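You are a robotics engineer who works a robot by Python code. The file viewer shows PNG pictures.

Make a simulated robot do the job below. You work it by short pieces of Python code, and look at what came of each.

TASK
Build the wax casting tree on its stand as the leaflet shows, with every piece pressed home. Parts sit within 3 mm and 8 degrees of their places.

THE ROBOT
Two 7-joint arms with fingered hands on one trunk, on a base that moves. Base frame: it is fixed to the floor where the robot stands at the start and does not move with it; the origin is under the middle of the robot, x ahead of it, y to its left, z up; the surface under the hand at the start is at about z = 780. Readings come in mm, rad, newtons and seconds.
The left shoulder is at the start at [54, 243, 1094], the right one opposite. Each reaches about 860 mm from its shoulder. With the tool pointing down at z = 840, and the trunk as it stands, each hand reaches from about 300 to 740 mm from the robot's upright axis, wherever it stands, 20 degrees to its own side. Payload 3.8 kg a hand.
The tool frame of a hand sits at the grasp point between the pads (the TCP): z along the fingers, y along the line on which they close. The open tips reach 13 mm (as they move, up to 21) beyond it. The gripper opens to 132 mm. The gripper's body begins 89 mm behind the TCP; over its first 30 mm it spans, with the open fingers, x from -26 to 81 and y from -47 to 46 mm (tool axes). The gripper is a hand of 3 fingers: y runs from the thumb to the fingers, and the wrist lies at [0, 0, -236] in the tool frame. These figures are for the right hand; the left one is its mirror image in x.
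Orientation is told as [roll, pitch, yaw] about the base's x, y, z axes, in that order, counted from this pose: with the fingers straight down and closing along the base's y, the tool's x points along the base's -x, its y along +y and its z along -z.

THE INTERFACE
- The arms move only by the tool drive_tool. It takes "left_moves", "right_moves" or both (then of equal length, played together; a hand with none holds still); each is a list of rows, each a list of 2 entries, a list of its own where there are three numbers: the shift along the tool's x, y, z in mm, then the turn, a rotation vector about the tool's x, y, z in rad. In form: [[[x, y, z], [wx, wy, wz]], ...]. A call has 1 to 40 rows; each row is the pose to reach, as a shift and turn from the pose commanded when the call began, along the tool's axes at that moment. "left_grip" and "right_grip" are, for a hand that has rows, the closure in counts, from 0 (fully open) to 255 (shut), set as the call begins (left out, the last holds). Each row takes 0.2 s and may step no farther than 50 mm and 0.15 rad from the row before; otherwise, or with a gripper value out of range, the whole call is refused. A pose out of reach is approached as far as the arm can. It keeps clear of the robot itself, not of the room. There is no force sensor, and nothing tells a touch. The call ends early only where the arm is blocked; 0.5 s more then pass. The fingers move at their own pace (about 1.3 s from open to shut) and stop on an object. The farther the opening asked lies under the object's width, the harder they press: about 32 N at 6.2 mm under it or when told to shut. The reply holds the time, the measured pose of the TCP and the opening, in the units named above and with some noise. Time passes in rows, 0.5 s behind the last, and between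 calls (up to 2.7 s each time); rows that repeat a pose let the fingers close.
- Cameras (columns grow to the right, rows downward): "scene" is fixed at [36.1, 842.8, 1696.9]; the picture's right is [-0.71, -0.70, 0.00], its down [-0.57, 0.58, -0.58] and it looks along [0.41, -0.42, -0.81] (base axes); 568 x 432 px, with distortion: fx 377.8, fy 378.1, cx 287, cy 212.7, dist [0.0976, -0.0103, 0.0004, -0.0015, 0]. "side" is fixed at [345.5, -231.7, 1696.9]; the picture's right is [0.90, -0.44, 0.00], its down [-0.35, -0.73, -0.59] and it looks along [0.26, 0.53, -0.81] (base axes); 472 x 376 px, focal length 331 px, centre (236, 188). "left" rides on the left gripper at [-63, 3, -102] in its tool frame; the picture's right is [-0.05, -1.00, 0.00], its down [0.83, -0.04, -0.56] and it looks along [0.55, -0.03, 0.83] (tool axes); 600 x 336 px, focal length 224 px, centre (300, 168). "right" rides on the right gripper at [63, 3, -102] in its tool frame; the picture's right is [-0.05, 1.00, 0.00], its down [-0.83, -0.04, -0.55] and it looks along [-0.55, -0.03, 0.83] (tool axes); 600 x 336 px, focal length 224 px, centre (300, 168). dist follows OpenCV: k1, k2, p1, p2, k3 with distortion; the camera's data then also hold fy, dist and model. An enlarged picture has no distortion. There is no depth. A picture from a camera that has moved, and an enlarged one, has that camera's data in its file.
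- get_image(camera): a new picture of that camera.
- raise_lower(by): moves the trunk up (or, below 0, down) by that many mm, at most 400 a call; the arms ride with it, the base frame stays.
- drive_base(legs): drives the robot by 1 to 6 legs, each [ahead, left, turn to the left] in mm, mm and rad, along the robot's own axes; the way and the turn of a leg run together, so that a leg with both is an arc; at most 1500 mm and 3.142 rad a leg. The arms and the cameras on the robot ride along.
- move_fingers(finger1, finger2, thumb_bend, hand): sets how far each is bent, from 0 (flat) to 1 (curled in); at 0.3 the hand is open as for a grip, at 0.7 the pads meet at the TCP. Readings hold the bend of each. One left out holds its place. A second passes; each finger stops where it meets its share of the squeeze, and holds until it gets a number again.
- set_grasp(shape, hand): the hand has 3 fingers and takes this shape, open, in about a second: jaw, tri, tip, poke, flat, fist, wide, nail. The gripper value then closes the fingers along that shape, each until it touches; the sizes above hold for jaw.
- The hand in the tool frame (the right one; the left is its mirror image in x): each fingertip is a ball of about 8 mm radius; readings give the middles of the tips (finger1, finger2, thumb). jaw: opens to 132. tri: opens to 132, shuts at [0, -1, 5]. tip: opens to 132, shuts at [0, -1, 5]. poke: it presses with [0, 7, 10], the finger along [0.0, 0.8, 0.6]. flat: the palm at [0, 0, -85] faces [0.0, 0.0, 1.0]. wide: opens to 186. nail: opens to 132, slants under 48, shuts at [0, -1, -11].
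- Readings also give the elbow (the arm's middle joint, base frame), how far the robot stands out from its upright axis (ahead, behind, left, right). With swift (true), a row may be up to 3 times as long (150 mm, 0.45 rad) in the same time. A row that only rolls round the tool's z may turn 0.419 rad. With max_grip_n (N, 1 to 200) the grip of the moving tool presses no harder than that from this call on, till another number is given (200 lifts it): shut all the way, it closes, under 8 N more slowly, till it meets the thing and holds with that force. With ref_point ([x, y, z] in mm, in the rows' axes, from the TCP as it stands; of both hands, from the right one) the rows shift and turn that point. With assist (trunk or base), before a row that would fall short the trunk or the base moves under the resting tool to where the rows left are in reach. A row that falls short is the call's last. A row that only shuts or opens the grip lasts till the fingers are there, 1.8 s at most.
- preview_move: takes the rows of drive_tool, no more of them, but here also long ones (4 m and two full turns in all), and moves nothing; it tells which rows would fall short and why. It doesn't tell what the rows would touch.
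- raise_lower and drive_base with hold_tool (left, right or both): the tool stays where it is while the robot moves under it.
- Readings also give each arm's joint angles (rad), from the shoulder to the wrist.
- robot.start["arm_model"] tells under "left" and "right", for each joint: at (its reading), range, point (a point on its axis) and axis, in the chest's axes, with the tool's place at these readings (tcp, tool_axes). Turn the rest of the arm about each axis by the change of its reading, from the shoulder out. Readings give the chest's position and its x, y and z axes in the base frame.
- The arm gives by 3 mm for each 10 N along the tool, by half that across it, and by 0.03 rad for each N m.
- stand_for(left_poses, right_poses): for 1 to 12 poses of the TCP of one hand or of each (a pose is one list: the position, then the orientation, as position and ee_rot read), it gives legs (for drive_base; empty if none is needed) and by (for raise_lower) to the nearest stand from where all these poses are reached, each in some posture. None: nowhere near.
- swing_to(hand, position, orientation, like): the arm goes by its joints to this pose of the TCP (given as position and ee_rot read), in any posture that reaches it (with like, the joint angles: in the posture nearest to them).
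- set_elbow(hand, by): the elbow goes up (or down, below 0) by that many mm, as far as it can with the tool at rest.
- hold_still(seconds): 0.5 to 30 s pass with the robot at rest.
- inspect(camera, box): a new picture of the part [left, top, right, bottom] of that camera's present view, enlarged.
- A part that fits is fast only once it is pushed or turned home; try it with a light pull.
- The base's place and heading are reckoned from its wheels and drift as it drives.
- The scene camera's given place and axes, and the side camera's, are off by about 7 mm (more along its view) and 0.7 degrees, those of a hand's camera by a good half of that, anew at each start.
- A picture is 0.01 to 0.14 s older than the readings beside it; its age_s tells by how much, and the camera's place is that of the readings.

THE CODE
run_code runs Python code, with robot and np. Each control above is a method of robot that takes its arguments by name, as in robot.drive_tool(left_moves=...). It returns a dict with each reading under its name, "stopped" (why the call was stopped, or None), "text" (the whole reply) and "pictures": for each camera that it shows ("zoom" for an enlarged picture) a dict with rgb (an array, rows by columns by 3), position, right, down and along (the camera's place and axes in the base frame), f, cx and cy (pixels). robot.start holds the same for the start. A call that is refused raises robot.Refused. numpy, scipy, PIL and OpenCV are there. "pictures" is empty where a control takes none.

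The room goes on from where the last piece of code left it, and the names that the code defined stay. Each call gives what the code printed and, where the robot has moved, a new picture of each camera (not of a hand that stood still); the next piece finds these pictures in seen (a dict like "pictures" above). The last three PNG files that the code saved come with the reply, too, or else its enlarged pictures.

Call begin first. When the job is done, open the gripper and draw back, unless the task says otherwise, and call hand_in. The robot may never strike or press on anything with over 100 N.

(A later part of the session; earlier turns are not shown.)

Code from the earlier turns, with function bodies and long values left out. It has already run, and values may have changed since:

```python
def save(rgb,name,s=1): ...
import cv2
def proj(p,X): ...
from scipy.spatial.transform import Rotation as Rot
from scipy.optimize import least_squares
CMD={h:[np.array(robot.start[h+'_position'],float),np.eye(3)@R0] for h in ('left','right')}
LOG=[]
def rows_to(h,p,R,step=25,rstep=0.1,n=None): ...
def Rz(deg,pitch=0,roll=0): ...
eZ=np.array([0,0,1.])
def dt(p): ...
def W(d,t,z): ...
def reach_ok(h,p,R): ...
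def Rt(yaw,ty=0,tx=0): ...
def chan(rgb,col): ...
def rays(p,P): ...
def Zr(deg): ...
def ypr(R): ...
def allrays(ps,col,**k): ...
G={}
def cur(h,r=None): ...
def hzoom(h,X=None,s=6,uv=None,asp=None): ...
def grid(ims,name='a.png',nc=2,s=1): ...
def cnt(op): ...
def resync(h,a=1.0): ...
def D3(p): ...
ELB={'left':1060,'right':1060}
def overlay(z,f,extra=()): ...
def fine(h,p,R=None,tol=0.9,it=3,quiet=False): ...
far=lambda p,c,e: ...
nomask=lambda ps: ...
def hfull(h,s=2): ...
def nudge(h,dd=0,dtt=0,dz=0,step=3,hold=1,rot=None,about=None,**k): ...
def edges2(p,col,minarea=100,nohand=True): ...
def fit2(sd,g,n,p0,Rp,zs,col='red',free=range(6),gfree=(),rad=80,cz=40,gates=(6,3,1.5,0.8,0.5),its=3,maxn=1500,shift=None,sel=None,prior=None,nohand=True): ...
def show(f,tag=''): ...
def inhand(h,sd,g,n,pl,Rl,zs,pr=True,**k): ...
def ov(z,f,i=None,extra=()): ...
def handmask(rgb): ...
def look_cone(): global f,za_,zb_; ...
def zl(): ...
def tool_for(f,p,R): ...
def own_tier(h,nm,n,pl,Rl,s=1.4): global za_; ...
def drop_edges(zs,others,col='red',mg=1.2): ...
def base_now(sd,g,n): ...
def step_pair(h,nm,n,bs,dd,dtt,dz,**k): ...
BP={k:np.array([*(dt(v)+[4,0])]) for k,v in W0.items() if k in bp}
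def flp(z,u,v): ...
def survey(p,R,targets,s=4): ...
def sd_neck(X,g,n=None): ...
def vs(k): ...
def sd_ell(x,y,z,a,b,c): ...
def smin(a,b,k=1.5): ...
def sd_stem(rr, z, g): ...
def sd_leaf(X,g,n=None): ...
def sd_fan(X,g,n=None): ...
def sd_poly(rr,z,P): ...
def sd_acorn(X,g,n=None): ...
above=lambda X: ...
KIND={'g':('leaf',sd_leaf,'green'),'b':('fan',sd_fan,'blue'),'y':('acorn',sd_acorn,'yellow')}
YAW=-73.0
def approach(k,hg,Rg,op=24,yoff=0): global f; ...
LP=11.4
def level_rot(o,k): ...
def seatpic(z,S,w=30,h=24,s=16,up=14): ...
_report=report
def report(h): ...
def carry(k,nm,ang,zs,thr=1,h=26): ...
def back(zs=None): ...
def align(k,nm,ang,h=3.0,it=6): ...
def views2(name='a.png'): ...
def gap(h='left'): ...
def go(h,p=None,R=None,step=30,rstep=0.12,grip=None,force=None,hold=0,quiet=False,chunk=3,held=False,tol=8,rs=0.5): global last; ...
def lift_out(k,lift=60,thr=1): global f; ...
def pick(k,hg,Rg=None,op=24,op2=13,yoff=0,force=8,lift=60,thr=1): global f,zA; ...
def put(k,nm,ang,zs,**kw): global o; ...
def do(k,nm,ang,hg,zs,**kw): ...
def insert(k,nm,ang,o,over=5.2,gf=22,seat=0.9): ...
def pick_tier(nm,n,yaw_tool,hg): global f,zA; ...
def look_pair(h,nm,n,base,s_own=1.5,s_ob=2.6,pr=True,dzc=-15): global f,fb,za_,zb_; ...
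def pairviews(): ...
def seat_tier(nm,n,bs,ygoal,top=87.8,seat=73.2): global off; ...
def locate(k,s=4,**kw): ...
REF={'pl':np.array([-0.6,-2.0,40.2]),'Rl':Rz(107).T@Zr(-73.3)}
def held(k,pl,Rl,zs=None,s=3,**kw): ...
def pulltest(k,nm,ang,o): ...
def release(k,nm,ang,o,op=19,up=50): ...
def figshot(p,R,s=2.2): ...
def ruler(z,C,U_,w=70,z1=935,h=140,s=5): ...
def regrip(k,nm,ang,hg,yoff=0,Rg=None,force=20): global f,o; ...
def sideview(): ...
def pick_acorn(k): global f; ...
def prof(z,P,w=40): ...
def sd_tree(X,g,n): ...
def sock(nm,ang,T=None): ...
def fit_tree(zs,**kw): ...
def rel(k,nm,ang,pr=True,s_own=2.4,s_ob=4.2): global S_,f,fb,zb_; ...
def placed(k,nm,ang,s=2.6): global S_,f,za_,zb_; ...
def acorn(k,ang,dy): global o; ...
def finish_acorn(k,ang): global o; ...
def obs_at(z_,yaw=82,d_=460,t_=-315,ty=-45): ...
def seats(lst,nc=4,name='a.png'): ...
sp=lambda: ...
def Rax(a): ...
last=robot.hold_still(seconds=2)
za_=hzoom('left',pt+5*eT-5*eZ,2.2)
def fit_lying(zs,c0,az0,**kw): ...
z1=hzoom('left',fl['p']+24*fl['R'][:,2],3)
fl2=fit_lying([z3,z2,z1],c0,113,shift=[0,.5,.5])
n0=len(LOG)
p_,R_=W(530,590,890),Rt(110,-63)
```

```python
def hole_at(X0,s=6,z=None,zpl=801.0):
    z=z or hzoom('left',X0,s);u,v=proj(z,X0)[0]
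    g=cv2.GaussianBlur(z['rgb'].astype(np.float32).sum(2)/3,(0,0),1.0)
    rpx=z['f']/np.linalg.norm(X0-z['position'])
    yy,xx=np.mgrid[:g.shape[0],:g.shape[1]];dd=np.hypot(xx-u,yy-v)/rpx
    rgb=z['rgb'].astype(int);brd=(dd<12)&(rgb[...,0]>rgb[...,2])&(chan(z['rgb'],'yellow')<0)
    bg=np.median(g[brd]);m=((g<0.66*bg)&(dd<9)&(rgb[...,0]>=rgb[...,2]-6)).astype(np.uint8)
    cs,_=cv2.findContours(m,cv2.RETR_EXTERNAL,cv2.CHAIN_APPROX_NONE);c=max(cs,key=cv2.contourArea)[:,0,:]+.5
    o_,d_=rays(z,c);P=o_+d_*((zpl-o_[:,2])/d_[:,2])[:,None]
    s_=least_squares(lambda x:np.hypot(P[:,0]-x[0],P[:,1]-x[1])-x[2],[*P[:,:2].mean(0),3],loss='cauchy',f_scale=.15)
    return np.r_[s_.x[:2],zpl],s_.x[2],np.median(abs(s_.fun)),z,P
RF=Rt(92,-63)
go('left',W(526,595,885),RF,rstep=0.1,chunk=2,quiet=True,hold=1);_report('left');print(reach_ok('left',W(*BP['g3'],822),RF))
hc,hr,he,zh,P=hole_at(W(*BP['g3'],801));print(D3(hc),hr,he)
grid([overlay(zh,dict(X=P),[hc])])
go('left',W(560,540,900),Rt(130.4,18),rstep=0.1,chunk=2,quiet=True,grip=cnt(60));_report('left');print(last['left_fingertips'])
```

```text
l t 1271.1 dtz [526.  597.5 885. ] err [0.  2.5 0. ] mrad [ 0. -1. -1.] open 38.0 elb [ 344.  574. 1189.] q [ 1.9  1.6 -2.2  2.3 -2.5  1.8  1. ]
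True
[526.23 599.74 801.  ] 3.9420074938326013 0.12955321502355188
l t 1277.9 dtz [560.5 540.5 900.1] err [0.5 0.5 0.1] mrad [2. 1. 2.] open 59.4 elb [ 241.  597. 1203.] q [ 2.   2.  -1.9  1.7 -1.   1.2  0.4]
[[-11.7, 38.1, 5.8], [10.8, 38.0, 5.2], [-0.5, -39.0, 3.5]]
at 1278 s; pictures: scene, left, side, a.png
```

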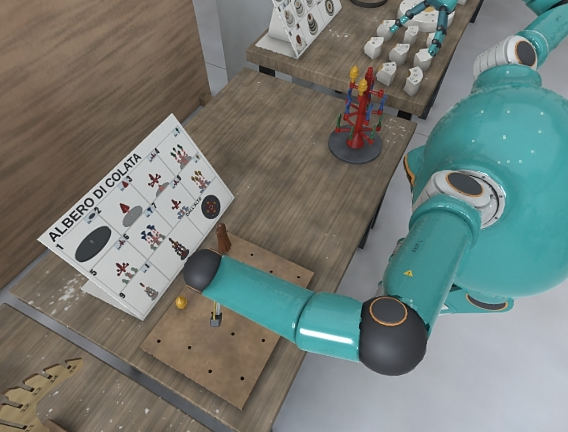

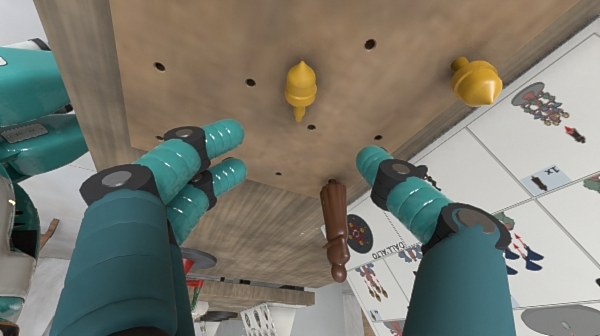

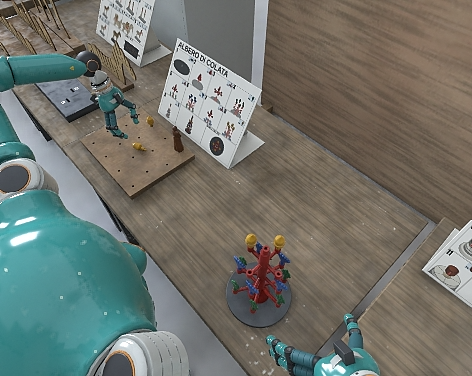

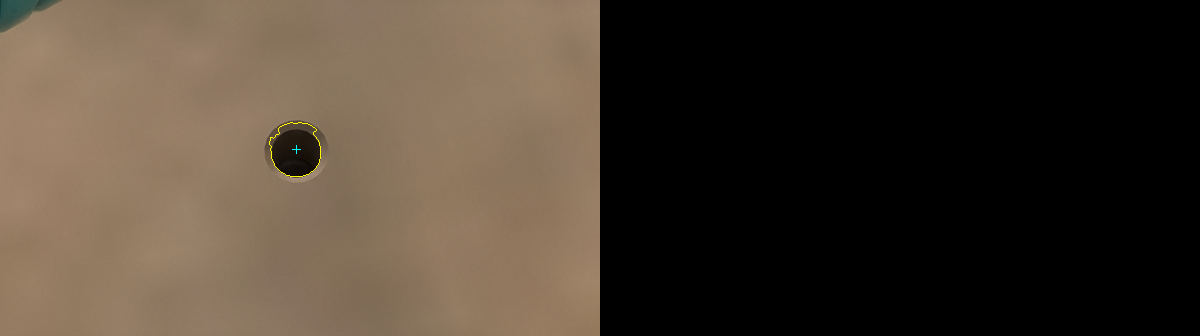

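```python
Rp_=Rt(130.6,18)
def refit(fl_,s=3.2):
    global za_
    za_=hzoom('left',fl_['p']+22*fl_['R'][:,2],s)
    ff=fit2(sd_acorn,G['acorn'],0,fl_['p'],fl_['R'],[za_],col='yellow',rad=48,cz=24,free=range(5),gates=(5,3,1.5,.8,.5),prior=[3,3,.5,1,1,1])
    ax=D3(ff['R'][:,2]);print('  cup',D3(ff['p']+24*ff['R'][:,2]),'az',np.degrees(np.arctan2(ax[1],ax[0])).round(1),'el',np.degrees(np.arcsin(ax[2])).round(1),ff['n'],ff['N'],round(ff['rms'],2))
    return ff
def tgt(ff): 
    c=ff['p']+28*ff['R'][:,2];return c+1.2*eZ-4.3*Rp_[:,2]+0.0*Rp_[:,1]
go('left',tgt(fl2)+[0,0,35],Rp_,step=15,hold=1,grip=cnt(44),quiet=True)
f3=refit(fl2);print(D3(tgt(f3)))
fine('left',tgt(f3)+[0,0,16],Rp_,it=2,quiet=True)
f3=refit(f3);e=D3(tgt(f3)-cur('left')[0]);print(e)
nudge('left',e[0]*.8,e[1]*.8,e[2]+5,step=4)
f3=refit(f3);e=D3(tgt(f3)-cur('left')[0]);print(e,D3(cur('left')[0]),last['left_fingertips'])
grid([ov(za_,f3)[::-1,::-1]])
```

```text
cup [565.2  527.66 814.68] az 113.9 el 9.1 [473] [474] 0.09
[563.07 532.49 820.6 ]
  cup [564.61 527.4  815.88] az 113.8 el 8.9 [453] [480] 0.11
[  0.83  -0.31 -16.31]
  cup [565.34 527.21 815.22] az 113.8 el 9.9 [403] [686] 0.13
[ 0.02  0.99 -5.1 ] [563.18 531.04 826.3 ] [[-11.6, 29.9, 4.8], [11.9, 30.2, 5.1], [-0.5, -31.5, 3.8]]
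at 1282 s; pictures: scene, left, side, a.png
```

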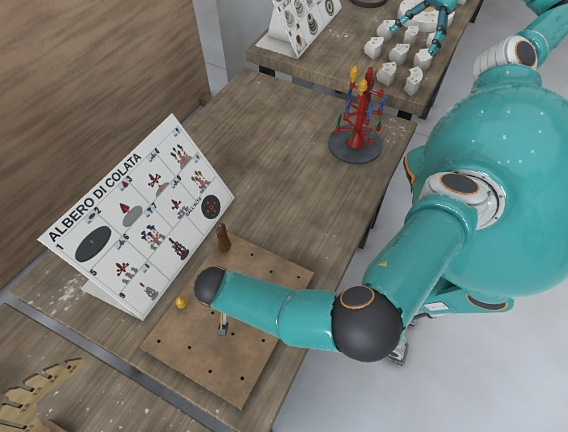

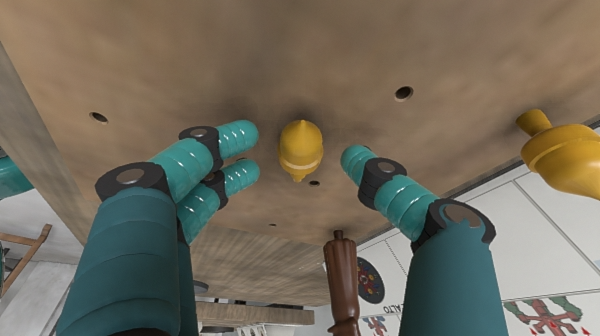

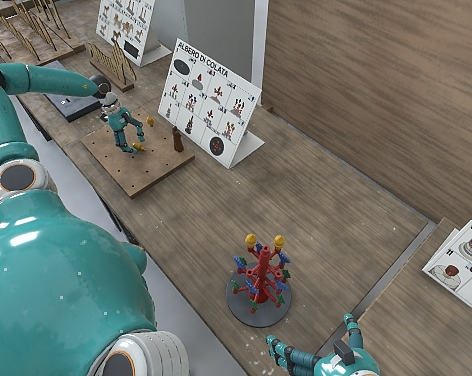

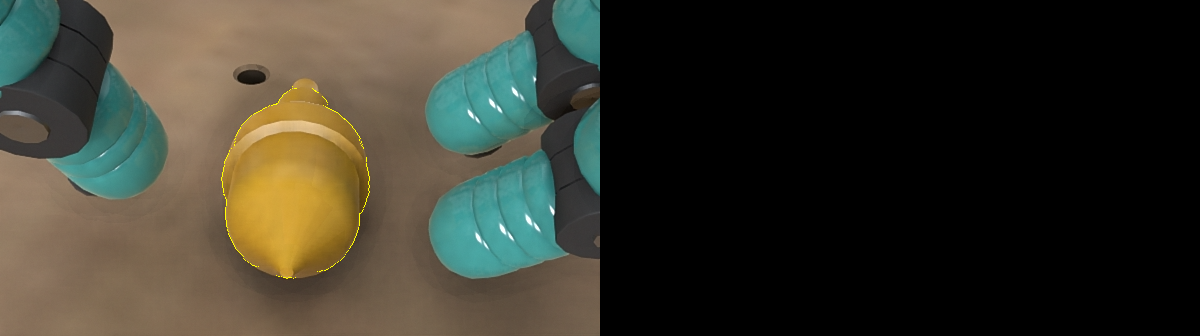

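```python
nudge('left',0,0.6,-6.2,step=2)
f3=refit(f3);e=D3(tgt(f3)-cur('left')[0]);print(e,D3(cur('left')[0]))
go('left',grip=cnt(32),hold=1,quiet=True)
r=go('left',grip=255,force=6,hold=5,quiet=True);print('grip',r['left_opening'],r['left_fingertips'])
pt,Rr=cur('left');pl,Rl=Rr.T@(f3['p']-pt),Rr.T@f3['R'];print(pl,Rl[:,2])
def hy(pl,Rl,s=3.2,**kw):
    global za_
    pt,Rr=cur('left');za_=hzoom('left',pt+Rr@(pl+Rl@[0,0,20]),s)
    kw.setdefault('gates',(4,2,1,.6,.4));kw.setdefault('prior',[2,2,2,4,4,4])
    ff=inhand('left',sd_acorn,G['acorn'],0,pl,Rl,[za_],pr=False,col='yellow',rad=48,cz=24,free=range(5),**kw)
    a=ff['Rl'][:,2];print('  in hand: s28',(ff['pl']+28*a).round(1),'ang from -z',np.degrees(np.arctan2(-a[0],-a[2])).round(1),'side',np.degrees(np.arcsin(a[1])).round(1),ff['n'],ff['N'],round(ff['rms'],2),'gap',round(gap(),1))
    return ff
f=hy(pl,Rl);zA=ov(za_,f)
nudge('left',0,0,6,step=2);f=hy(f['pl'],f['Rl']);print(last['left_fingertips'])
grid([zA[::-1,::-1],ov(za_,f)[::-1,::-1]])
```

```text
cup [564.39 528.94 814.5 ] az 113.8 el 11.3 [378] [679] 0.13
[-0.71  0.97  0.17] [562.97 532.77 820.4 ]
grip 20.8 [[-12.6, 18.6, 5.3], [11.5, 19.1, 5.3], [-0.1, -18.9, 3.7]]
[23.21 -0.39 19.55] [-0.87 -0.   -0.49]
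  in hand: s28 [ 4.2  1.3 14.9] ang from -z 63.5 side -0.1 [206] [677] 0.18 gap 37.8
  in hand: s28 [ 4.7  0.9 16. ] ang from -z 63.6 side -0.8 [205] [678] 0.18 gap 36.8
[[-11.8, 18.0, 4.5], [11.6, 17.8, 4.9], [-0.1, -18.9, 3.7]]
at 1287 s; pictures: scene, left, side, a.png
```

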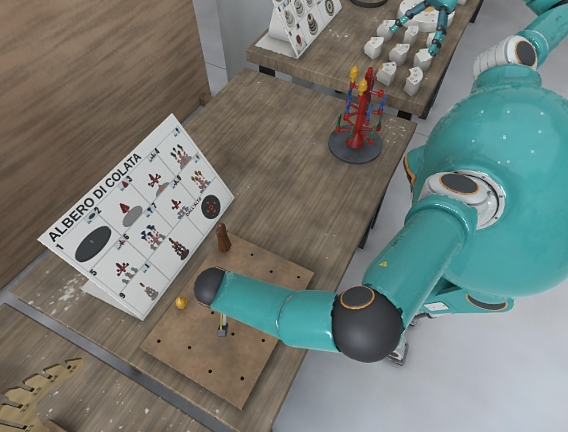

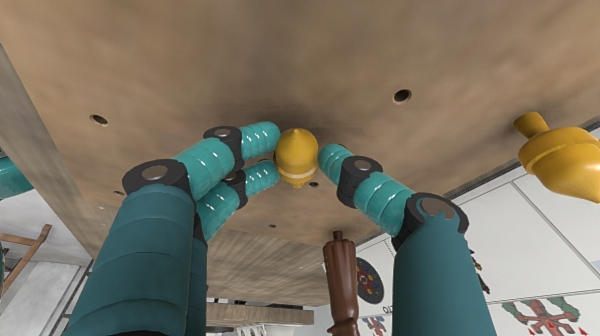

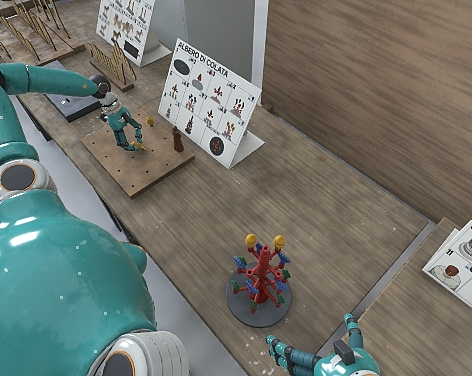

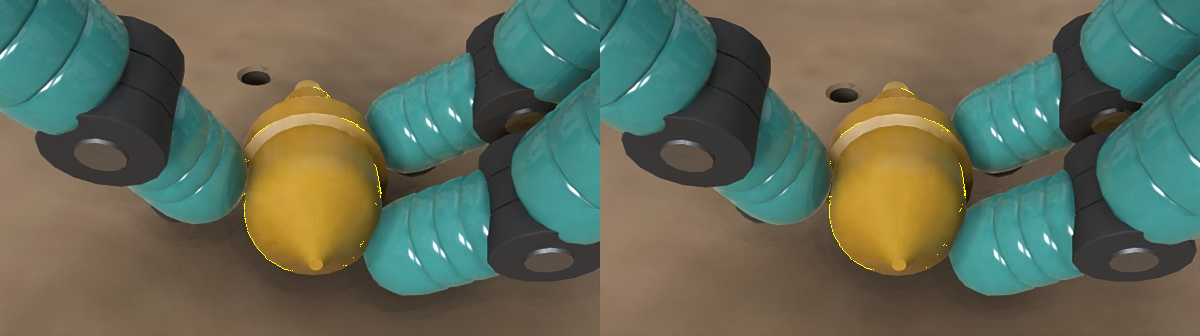

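```python
im=za_['rgb'][::-1,::-1]
for nm,(x,y) in dict(peg=(297,88),neck=(297,100),band=(297,112),ring=(297,122),nut=(290,200),right=(366,170),bandR=(368,165),boardshade=(380,185),board=(297,300),board2=(297,60),boardL=(240,120),nutlow=(300,270)).items():
    c=im[y-1:y+2,x-1:x+2].reshape(-1,3).mean(0);print(nm,c.round(),round((c[1]-c[2])/(c[1]+c[2]+12),2),round((c[0]-c[1])/(c[0]+c[1]+12),2))
c=chan(za_['rgb'],'yellow')
save(np.hstack([im[40:300,180:420],np.dstack([np.clip(128+600*c,0,255).astype(np.uint8)]*3)[::-1,::-1][40:300,180:420]]),'a.png',3)
```

```text
peg [165. 129.  66.] 0.3 0.12
neck [173. 132.  58.] 0.37 0.13
band [173. 134.  65.] 0.32 0.12
ring [206. 176. 131.] 0.14 0.07
nut [199. 154.  50.] 0.48 0.12
right [85. 63. 19.] 0.47 0.14
bandR [89. 66. 21.] 0.45 0.14
boardshade [80. 67. 55.] 0.09 0.09
board [78. 64. 52.] 0.09 0.09
board2 [132. 110.  89.] 0.1 0.09
boardL [129. 107.  82.] 0.13 0.09
nutlow [167. 126.  52.] 0.39 0.13
at 1287 s; pictures: a.png
```

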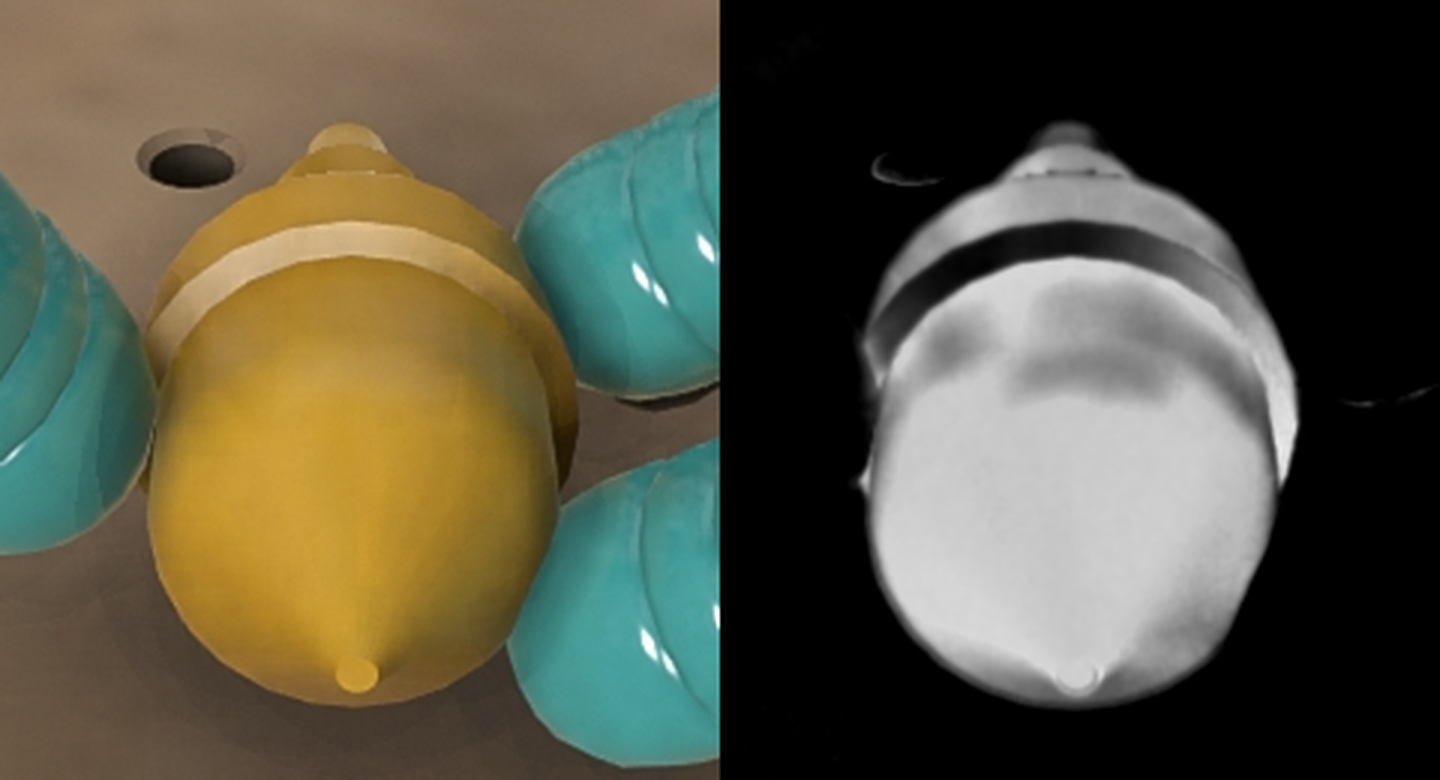

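```python
_chan0=chan
def chan(rgb,col):
    if col=='yellow2':
        f=cv2.GaussianBlur(rgb.astype(np.float32),(0,0),0.7);r,g,b=f[...,0],f[...,1],f[...,2]
        y=(g-b)/(g+b+12);c=np.maximum(y-0.22,np.minimum((r-182)/200,y-0.10))
        return np.minimum(c,(r-g)/(r+g+12)-0.01)
    return _chan0(rgb,col)
def hy(pl,Rl,s=3.2,z=None,**kw):
    global za_
    pt,Rr=cur('left');za_=z or hzoom('left',pt+Rr@(pl+Rl@[0,0,20]),s)
    kw.setdefault('gates',(3,2,1,.6,.4));kw.setdefault('prior',[1,1,1,3,3,3])
    ff=inhand('left',sd_acorn,G['acorn'],0,pl,Rl,[za_],pr=False,col='yellow2',rad=48,cz=24,free=range(5),**kw)
    a=ff['Rl'][:,2];print('  in hand: s28',(ff['pl']+28*a).round(1),'ang from -z',np.degrees(np.arctan2(-a[0],-a[2])).round(1),'side',np.degrees(np.arcsin(a[1])).round(1),ff['n'],ff['N'],round(ff['rms'],2),'gap',round(gap(),1))
    return ff
f=hy(pl,Rl,z=za_);zA=ov(za_,f)
nudge('left',0,0,12,step=4,hold=0);f=hy(f['pl'],f['Rl']);print(last['left_fingertips'])
grid([zA[::-1,::-1],ov(za_,f)[::-1,::-1]])
```

```text
in hand: s28 [-0.2  1.4  5.7] ang from -z 62.2 side 1.8 [320] [373] 0.09 gap 36.8
  in hand: s28 [-0.2  1.4  5.7] ang from -z 62.2 side 2.4 [329] [345] 0.08 gap 36.8
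[[-11.8, 18.0, 4.5], [11.6, 17.8, 4.9], [-0.1, -18.9, 3.7]]
at 1289 s; pictures: scene, left, side, a.png
```

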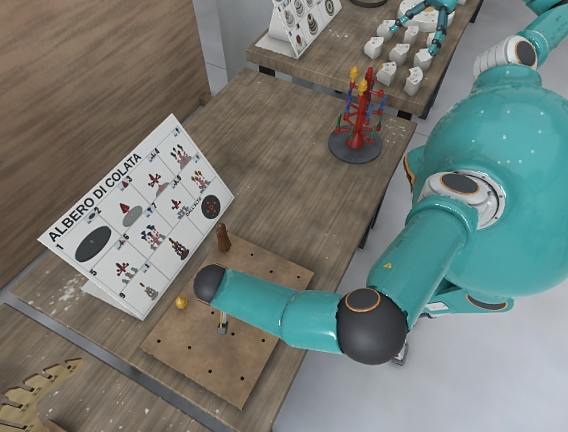

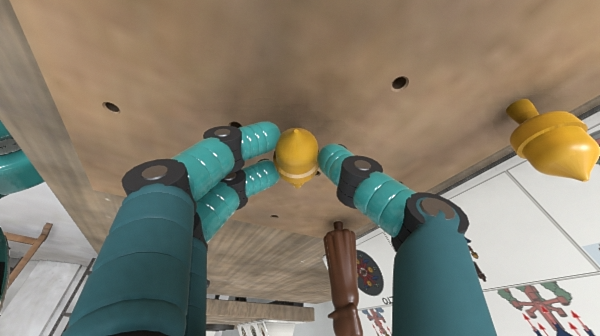

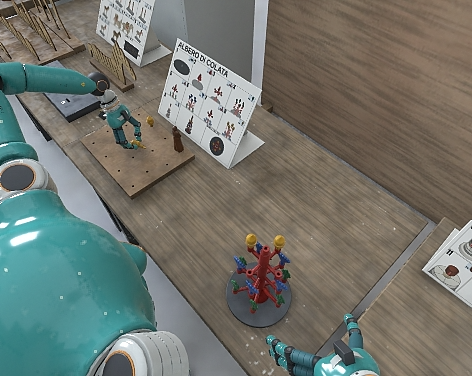

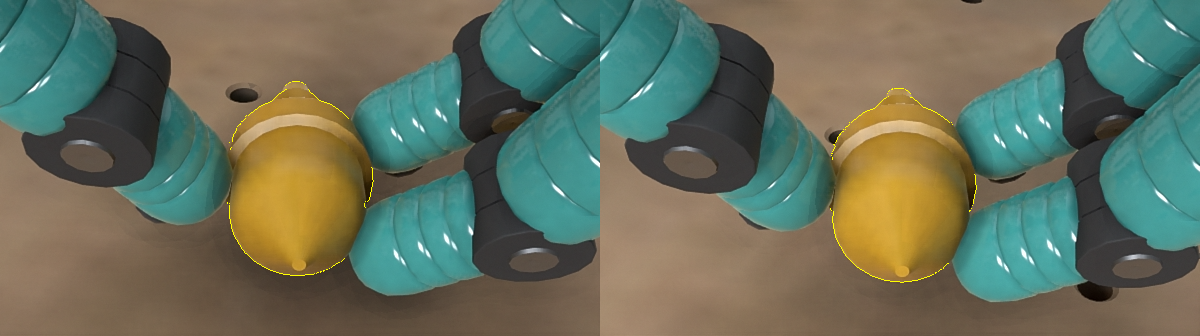

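```python
def upright(ff,R0):
    a=R0@ff['Rl'][:,2];w=np.cross(a,eZ);return Rot.from_rotvec(w/np.linalg.norm(w)*np.arcsin(np.linalg.norm(w))).as_matrix()@R0
go('left',W(548,558,860),Rt(112,-20),step=10,rstep=0.09,chunk=3,held=20,quiet=True)
f=hy(f['pl'],f['Rl']);zA=ov(za_,f);assert gap()>34 and f['n'][0]>200
RU=upright(f,Rt(92,-62));tipl=f['pl']-LP*f['Rl'][:,2]
pU=W(526.2,598.8,802+16)-RU@tipl
assert reach_ok('left',pU,RU)
go('left',pU,RU,step=10,rstep=0.09,chunk=3,held=20,hold=1,quiet=True);_report('left')
f=hy(f['pl'],f['Rl']);tip=f['p']-LP*f['R'][:,2];print('tip',D3(tip),'tilt',np.degrees(dt(f['R'][:,2])))
zh=hzoom('left',tip-[0,0,8],5)
grid([zA,ov(za_,f),overlay(zh,None,[tip,W(526.2,598.8,801)])])
```

```text
in hand: s28 [-0.1  1.5  6. ] ang from -z 61.6 side 2.3 [330] [452] 0.08 gap 36.8
l t 1294.9 dtz [526.9 594.2 861.5] err [0.5 1.  1.4] mrad [2. 0. 2.] open 19.7 elb [ 356.  572. 1181.] q [ 1.8  1.6 -2.1  2.2 -2.5  1.8  1. ]
  in hand: s28 [-0.   1.5  6.2] ang from -z 61.2 side 2.3 [304] [434] 0.07 gap 36.8
tip [526.77 600.31 819.23] tilt [-0.02 -0.49]
at 1295 s; pictures: scene, left, side, a.png
```

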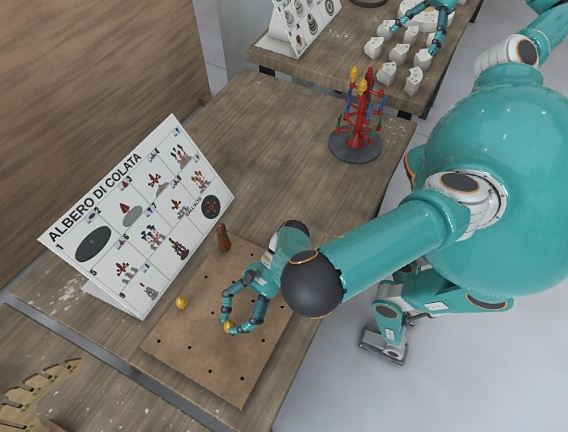

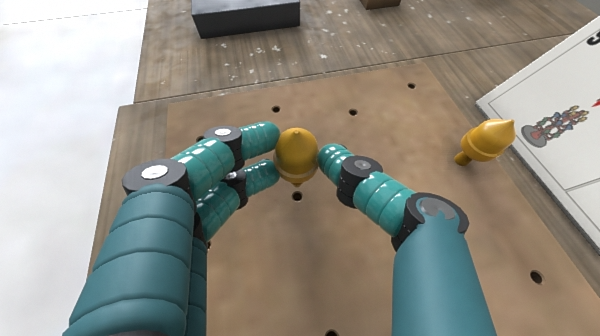

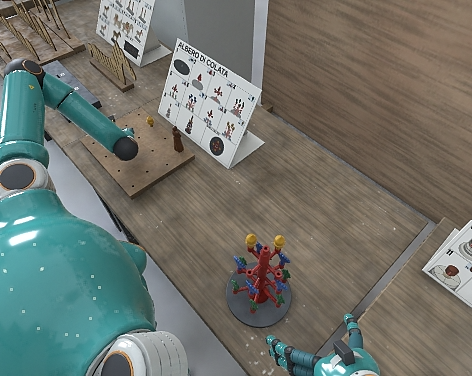

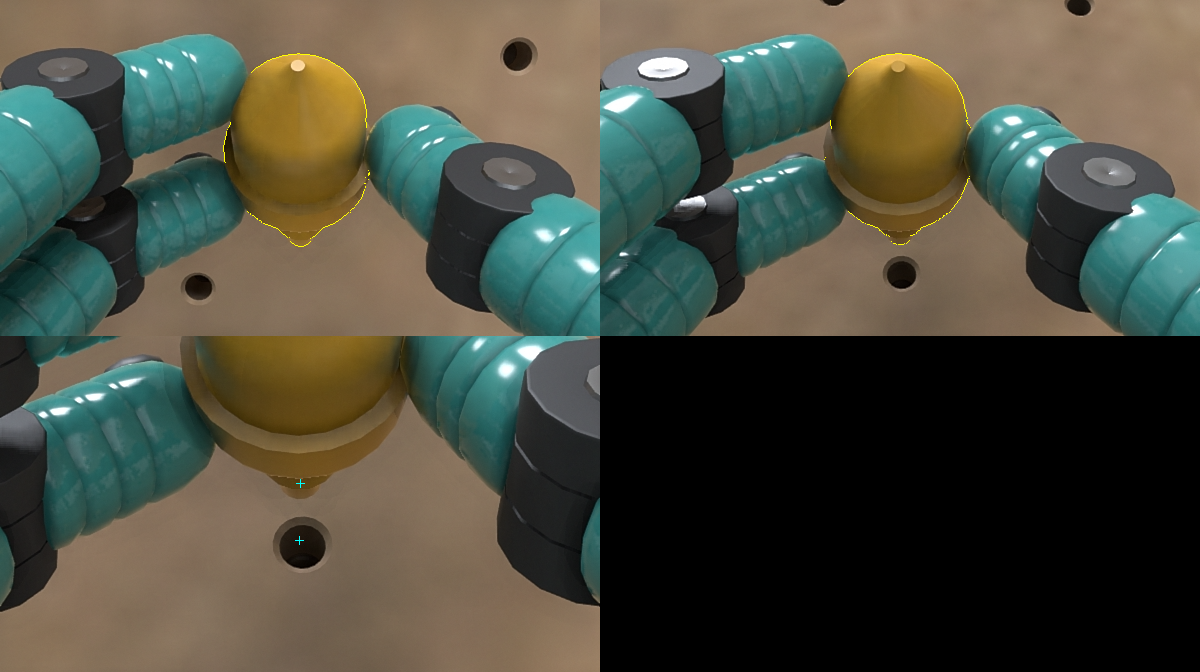

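```python
def hole_at(X0,s=6,z=None,zpl=801.0,th=.45):
    z=z or hzoom('left',X0,s);u,v=proj(z,X0)[0]
    g=cv2.GaussianBlur(z['rgb'].astype(np.float32).sum(2)/3,(0,0),1.0)
    rpx=z['f']/np.linalg.norm(X0-z['position'])
    yy,xx=np.mgrid[:g.shape[0],:g.shape[1]];dd=np.hypot(xx-u,yy-v)/rpx
    rgb=z['rgb'].astype(int);brd=(dd<12)&(rgb[...,0]>rgb[...,2])&(chan(z['rgb'],'yellow2')<0)
    bg=np.median(g[brd]);m=((g<th*bg)&(dd<7)&(rgb[...,0]>=rgb[...,2]-6)).astype(np.uint8)
    cs,_=cv2.findContours(m,cv2.RETR_EXTERNAL,cv2.CHAIN_APPROX_NONE);c=max(cs,key=cv2.contourArea)[:,0,:]+.5
    o_,d_=rays(z,c);P=o_+d_*((zpl-o_[:,2])/d_[:,2])[:,None]
    s_=least_squares(lambda x:np.r_[np.hypot(P[:,0]-x[0],P[:,1]-x[1])-3.65],X0[:2],loss='cauchy',f_scale=.15)
    return np.r_[s_.x[:2],zpl],np.median(abs(s_.fun)),z,P
hc,he,zh,P=hole_at(W(526.2,598,801),z=zh,zpl=801.3);print(D3(hc),he)
e=D3(hc-tip);print(e)
nudge('left',e[0]*.9,e[1]*.9,-11,step=4)
f=hy(f['pl'],f['Rl']);tip=f['p']-LP*f['R'][:,2]
hc,he,zh2,P2=hole_at(hc,5,zpl=801.3);print('tip',D3(tip),'hole',D3(hc),he,'tilt',np.degrees(dt(f['R'][:,2])))
grid([overlay(zh,dict(X=P)),overlay(zh2,dict(X=P2),[tip,hc])])
```

```text
[526.58 597.48 801.3 ] 0.20076405431785282
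[ -0.19  -2.82 -17.93]
  in hand: s28 [0.  1.9 6.5] ang from -z 59.4 side 2.9 [311] [451] 0.07 gap 37.9
tip [526.17 599.77 807.51] hole [525.98 597.96 801.3 ] 0.24540169799274247 tilt [-1.13 -2.03]
at 1296 s; pictures: scene, left, side, a.png
```

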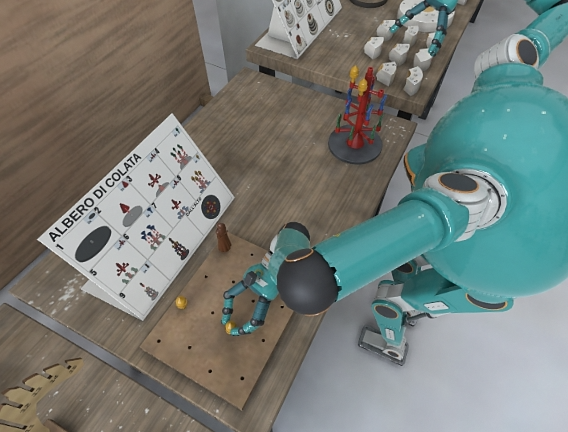

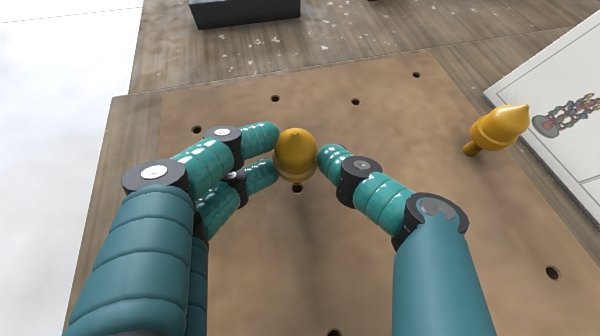

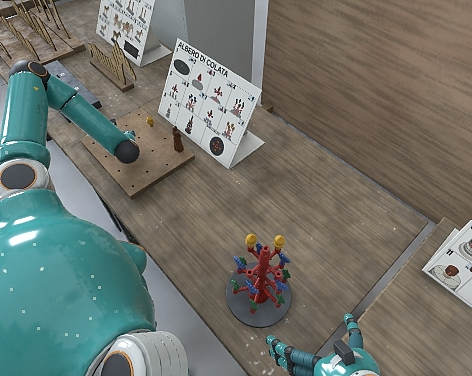

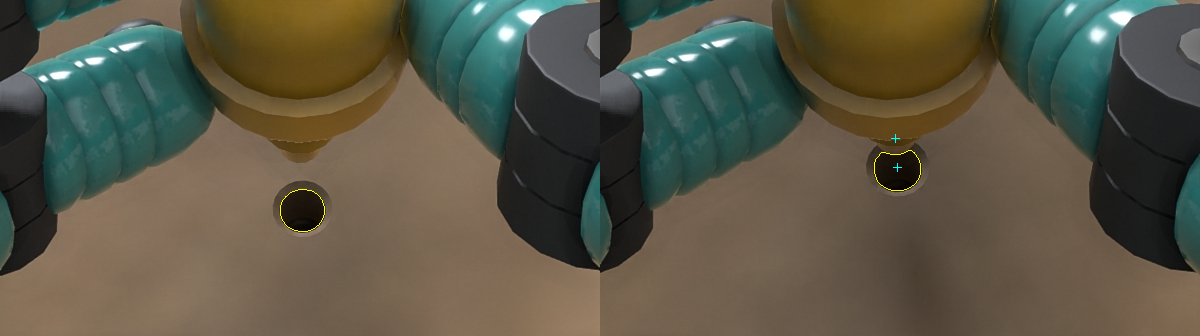

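```python
nudge('left',-.2,-2.1,-3,step=4,hold=0)
nudge('left',0,0,-7.5,step=2.5,hold=0)
f=hy(f['pl'],f['Rl']);tip=f['p']-LP*f['R'][:,2];print('tip',D3(tip),'tilt',np.degrees(dt(f['R'][:,2])), 'cmd-meas',D3(CMD['left'][0]-cur('left')[0]))
zh=hzoom('left',hc,5);grid([ov(za_,f),overlay(zh,None,[tip,hc])])
```

```text
in hand: s28 [-0.   1.9  6.4] ang from -z 58.9 side 2.9 [298] [449] 0.1 gap 37.9
tip [525.92 597.07 796.83] tilt [-1.22 -2.59] cmd-meas [ 0.41 -0.66 -0.53]
at 1298 s; pictures: scene, left, side, a.png
```

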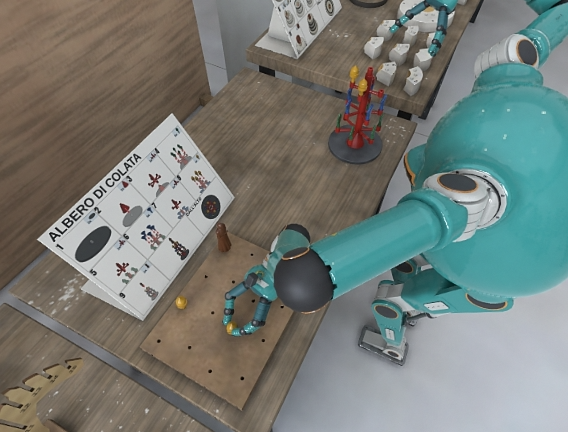

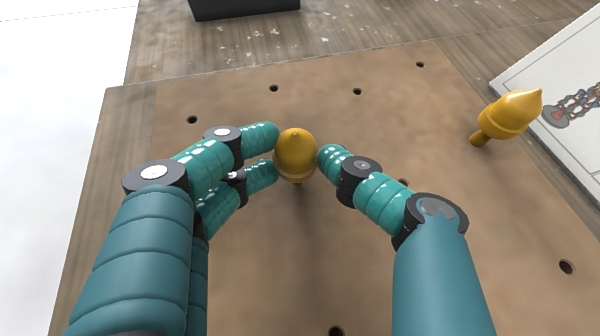

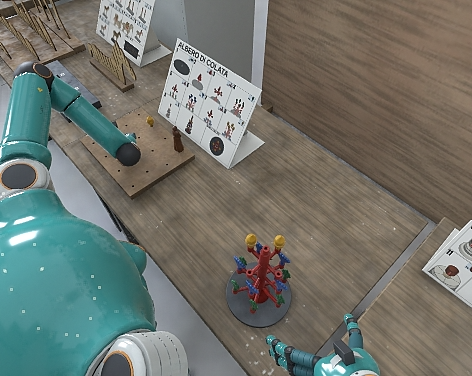

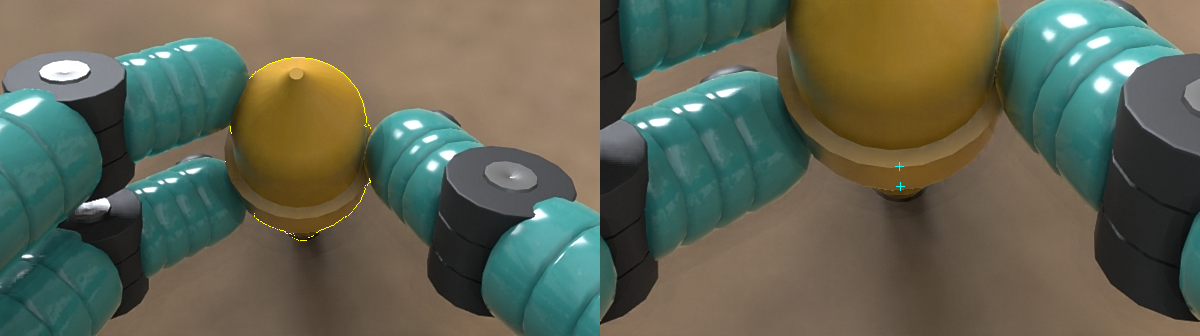

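```python
nudge('left',0.3,1.2,-5.2,step=2,hold=1)
f=hy(f['pl'],f['Rl']);print('base',D3(f['p']),'tilt',np.degrees(dt(f['R'][:,2])), 'cmd-meas',D3(CMD['left'][0]-cur('left')[0]))
assert f['p'][2]<804.5
go('left',grip=cnt(50),hold=4,quiet=True)
go('left',CMD['left'][0]+[0,0,25]-10*CMD['left'][1][:,2],step=8,quiet=True)
go('left',CMD['left'][0]+[0,0,45],step=15,hold=1,quiet=True);_report('left')
z1=hzoom('left',W(526,598,825),4);grid([z1])
```

```text
in hand: s28 [-0.4  1.8  5.6] ang from -z 58.9 side 2.5 [291] [468] 0.11 gap 37.4
base [525.71 598.09 804.54] tilt [-0.88 -2.69] cmd-meas [ 0.52 -1.49 -1.33]
Traceback (most recent call last):
  File "code128", line 3, in <module>
    assert f['p'][2]<804.5
           ^^^^^^^^^^^^^^^
AssertionError
at 1299 s; pictures: scene, left, side, 2158_zoom.png
```

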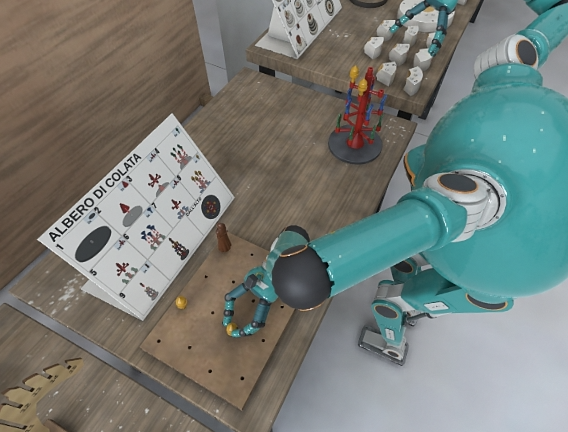

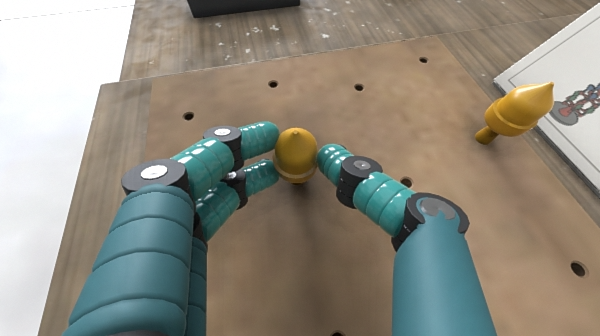

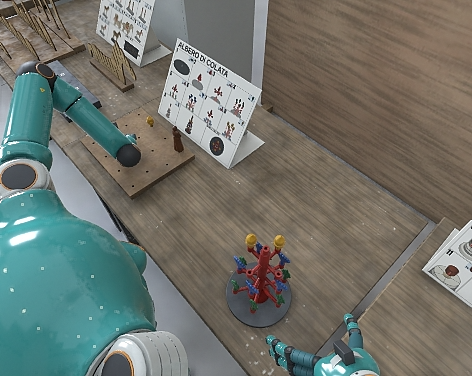

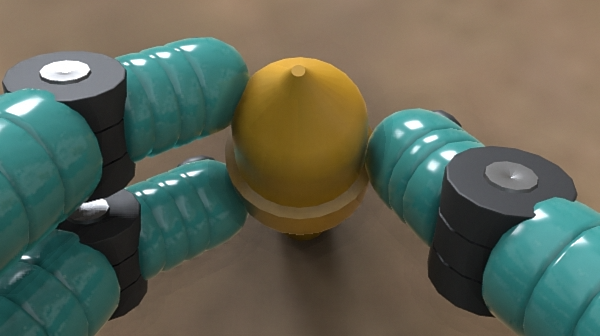

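```python
nudge('left',0,0,-1,step=2,hold=0)
go('left',grip=cnt(50),hold=4,quiet=True)
go('left',CMD['left'][0]+[0,0,25]-10*CMD['left'][1][:,2],step=8,quiet=True)
go('left',CMD['left'][0]+[0,0,45],step=15,hold=1,quiet=True);_report('left')
z1=hzoom('left',W(526,598,825),4);grid([z1])
```

```text
l t 1303.9 dtz [524.4 582.3 907.9] err [0.1 1.  0.8] mrad [ 1. -0.  3.] open 49.1 elb [ 337.  576. 1196.] q [ 2.   1.7 -2.1  2.3 -2.4  1.8  0.9]
at 1304 s; pictures: scene, left, side, a.png
```

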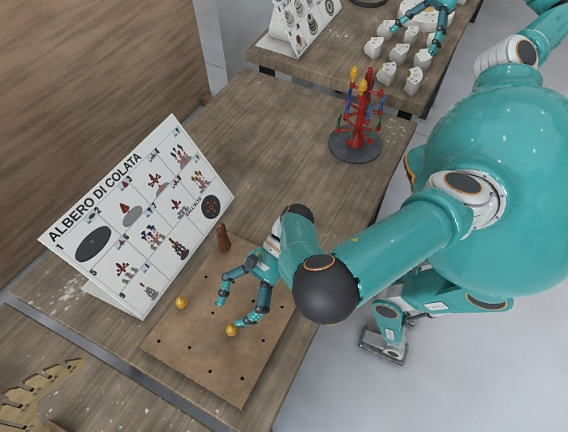

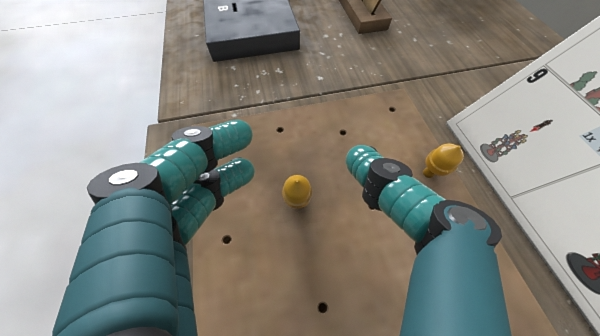

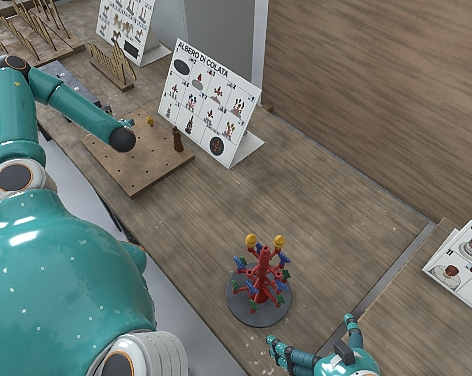

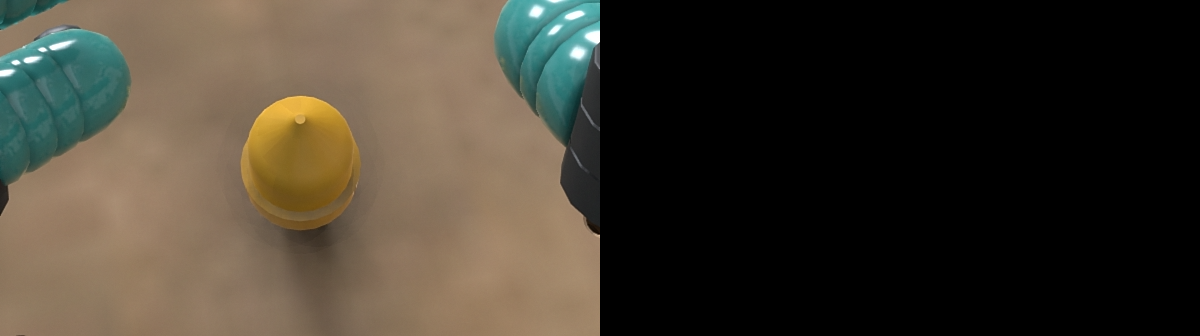

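```python
go('left',W(526,590,930),Rz(107),quiet=True);_report('left')
BP['y4']=np.array([526.2,597.8])
pick('y4',32,op=44,op2=32,yoff=-1.8,force=7,lift=0.5,thr=12)
print(last['left_fingertips'],gap());show(f)
f=hy(f['pl'],f['Rl']);zA=ov(za_,f)
last=robot.hold_still(seconds=6)
f=hy(f['pl'],f['Rl']);print(last['left_fingertips'])
grid([zA[::-1,::-1],ov(za_,f)[::-1,::-1]])
```

```text
l t 1307.8 dtz [525.  589.9 930.8] err [-1.  -0.1  0.8] mrad [ 0. -1. -1.] open 49.1 elb [ 228.  599. 1203.] q [ 2.2  2.  -1.9  1.8 -1.4  1.4  0.1]
  y4 dtz [526.17 596.84 802.5 ] {'yaw': -73.0, 'tilt_dt': array([0., 0.])}  rms 0.08 [433] [435] sh [] sd [0.03 0.04]
  y4 dtz [526.36 596.94 802.5 ] {'yaw': -73.0, 'tilt_dt': array([0., 0.])}  rms 0.1 [423] [471] sh [] sd [0.03 0.05]
  y4 dtz [526.46 598.31 802.5 ] {'yaw': -73.0, 'tilt_dt': array([0., 0.])}  rms 0.15 [420] [468] sh [] sd [0.03 0.05]
  y4 dtz [525.19 597.   802.5 ] {'yaw': -73.0, 'tilt_dt': array([0., 0.])}  rms 0.12 [427] [454] sh [] sd [0.03 0.05]
  grip 12.3 [[-12.7, 14.4, 4.6], [11.9, 16.1, 6.1], [0.0, -15.2, 3.7]]
   dtz [525.36 596.51 820.57] {'yaw': -73.0, 'tilt_dt': array([-0.18,  0.03])} ('tool', array([ 1.04,  1.76, 38.73])) rms 0.13 [149] [480] sh [] sd [0.07 0.07 0.09 0.17 0.17]
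[[-12.7, 14.4, 4.6], [11.9, 16.1, 6.1], [0.0, -15.2, 3.7]] 30.45
   dtz [525.36 596.51 820.57] {'yaw': -73.0, 'tilt_dt': array([-0.18,  0.03])} ('tool', array([ 1.04,  1.76, 38.73])) rms 0.13 [149] [480] sh [] sd [0.07 0.07 0.09 0.17 0.17]
  in hand: s28 [ 0.8  2.  10.1] ang from -z -0.7 side 2.1 [250] [289] 0.08 gap 30.4
  in hand: s28 [ 0.8  1.8 10.1] ang from -z -1.0 side 1.4 [237] [272] 0.08 gap 30.0
[[-12.7, 14.4, 4.6], [11.9, 15.2, 4.6], [0.0, -15.2, 3.7]]
at 1326 s; pictures: scene, left, side, a.png
```

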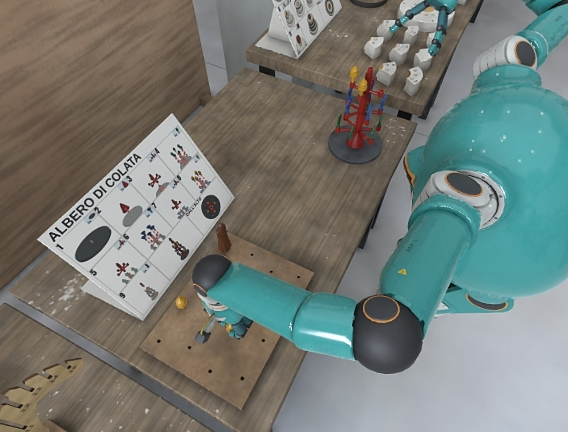

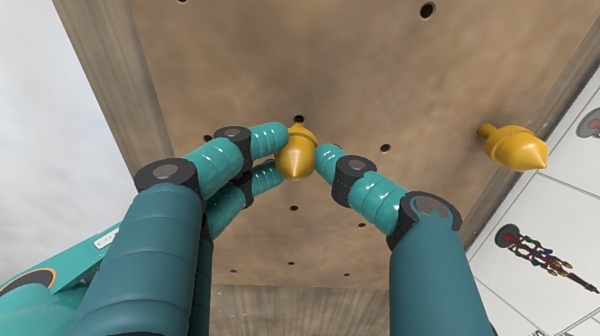

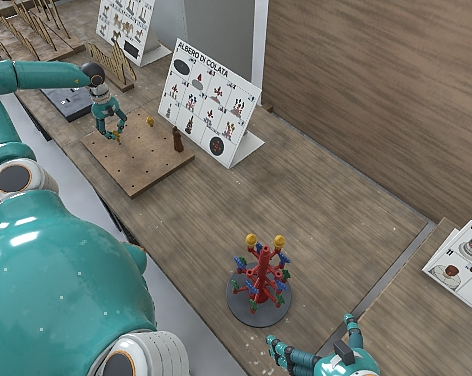

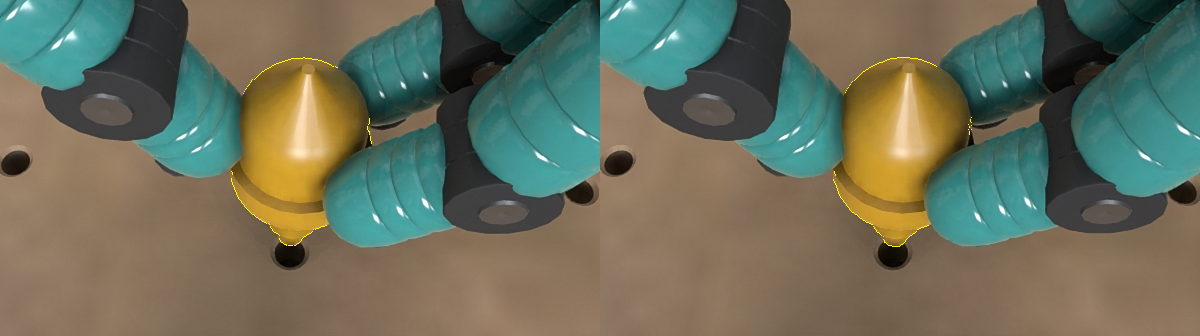

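```python
KIND['y']=('acorn',sd_acorn,'yellow2')
REF['pl'],REF['Rl']=f['pl'],f['Rl'];f['Rgoal']=Zr(YAW-90)
k='y4';S0=sock('t4',270);p,R=tool_for(f,S0+[0,0,28],f['Rgoal']);print(D3(S0),D3(p),R.round(2))
go('left',CMD['left'][0]+[0,0,60],step=15,held=12,quiet=True)
go('left',W(520,450,950),step=20,held=12,quiet=True)
f2=hy(f['pl'],f['Rl']);assert abs(f2['pl'][2]-f['pl'][2])<1.5
assert reach_ok('left',W(500,120,1130),R)
go('left',W(500,120,1130),R,step=22,held=12,quiet=True);_report('left')
f2=hy(f['pl'],f['Rl']);assert abs(f2['pl'][2]-f['pl'][2])<1.8
print(reach_ok('left',[p[0],p[1],1130],R),reach_ok('left',p,R))
```

```text
[ 477.51 -141.04 1008.79] [ 478.54 -143.06 1074.8 ] [[-0.96 -0.29 -0.02]
 [-0.29  0.96  0.02]
 [ 0.02  0.03 -1.  ]]
  in hand: s28 [ 1.1  1.6 11.4] ang from -z 0.2 side 2.3 [224] [235] 0.09 gap 30.0
l t 1338.1 dtz [ 500.6  119.4 1131.3] err [ 0.6 -0.6  1.3] mrad [ 1.  1. -2.] open 12.9 elb [ 447.  402. 1320.] q [ 2.5  1.  -1.4  1.9 -0.9  1.7 -0.1]
  in hand: s28 [ 0.9  1.7 11. ] ang from -z 0.2 side 2.2 [190] [295] 0.08 gap 30.0
True True
at 1338 s; pictures: scene, left, side, 2197_zoom.png, 2205_zoom.png
```

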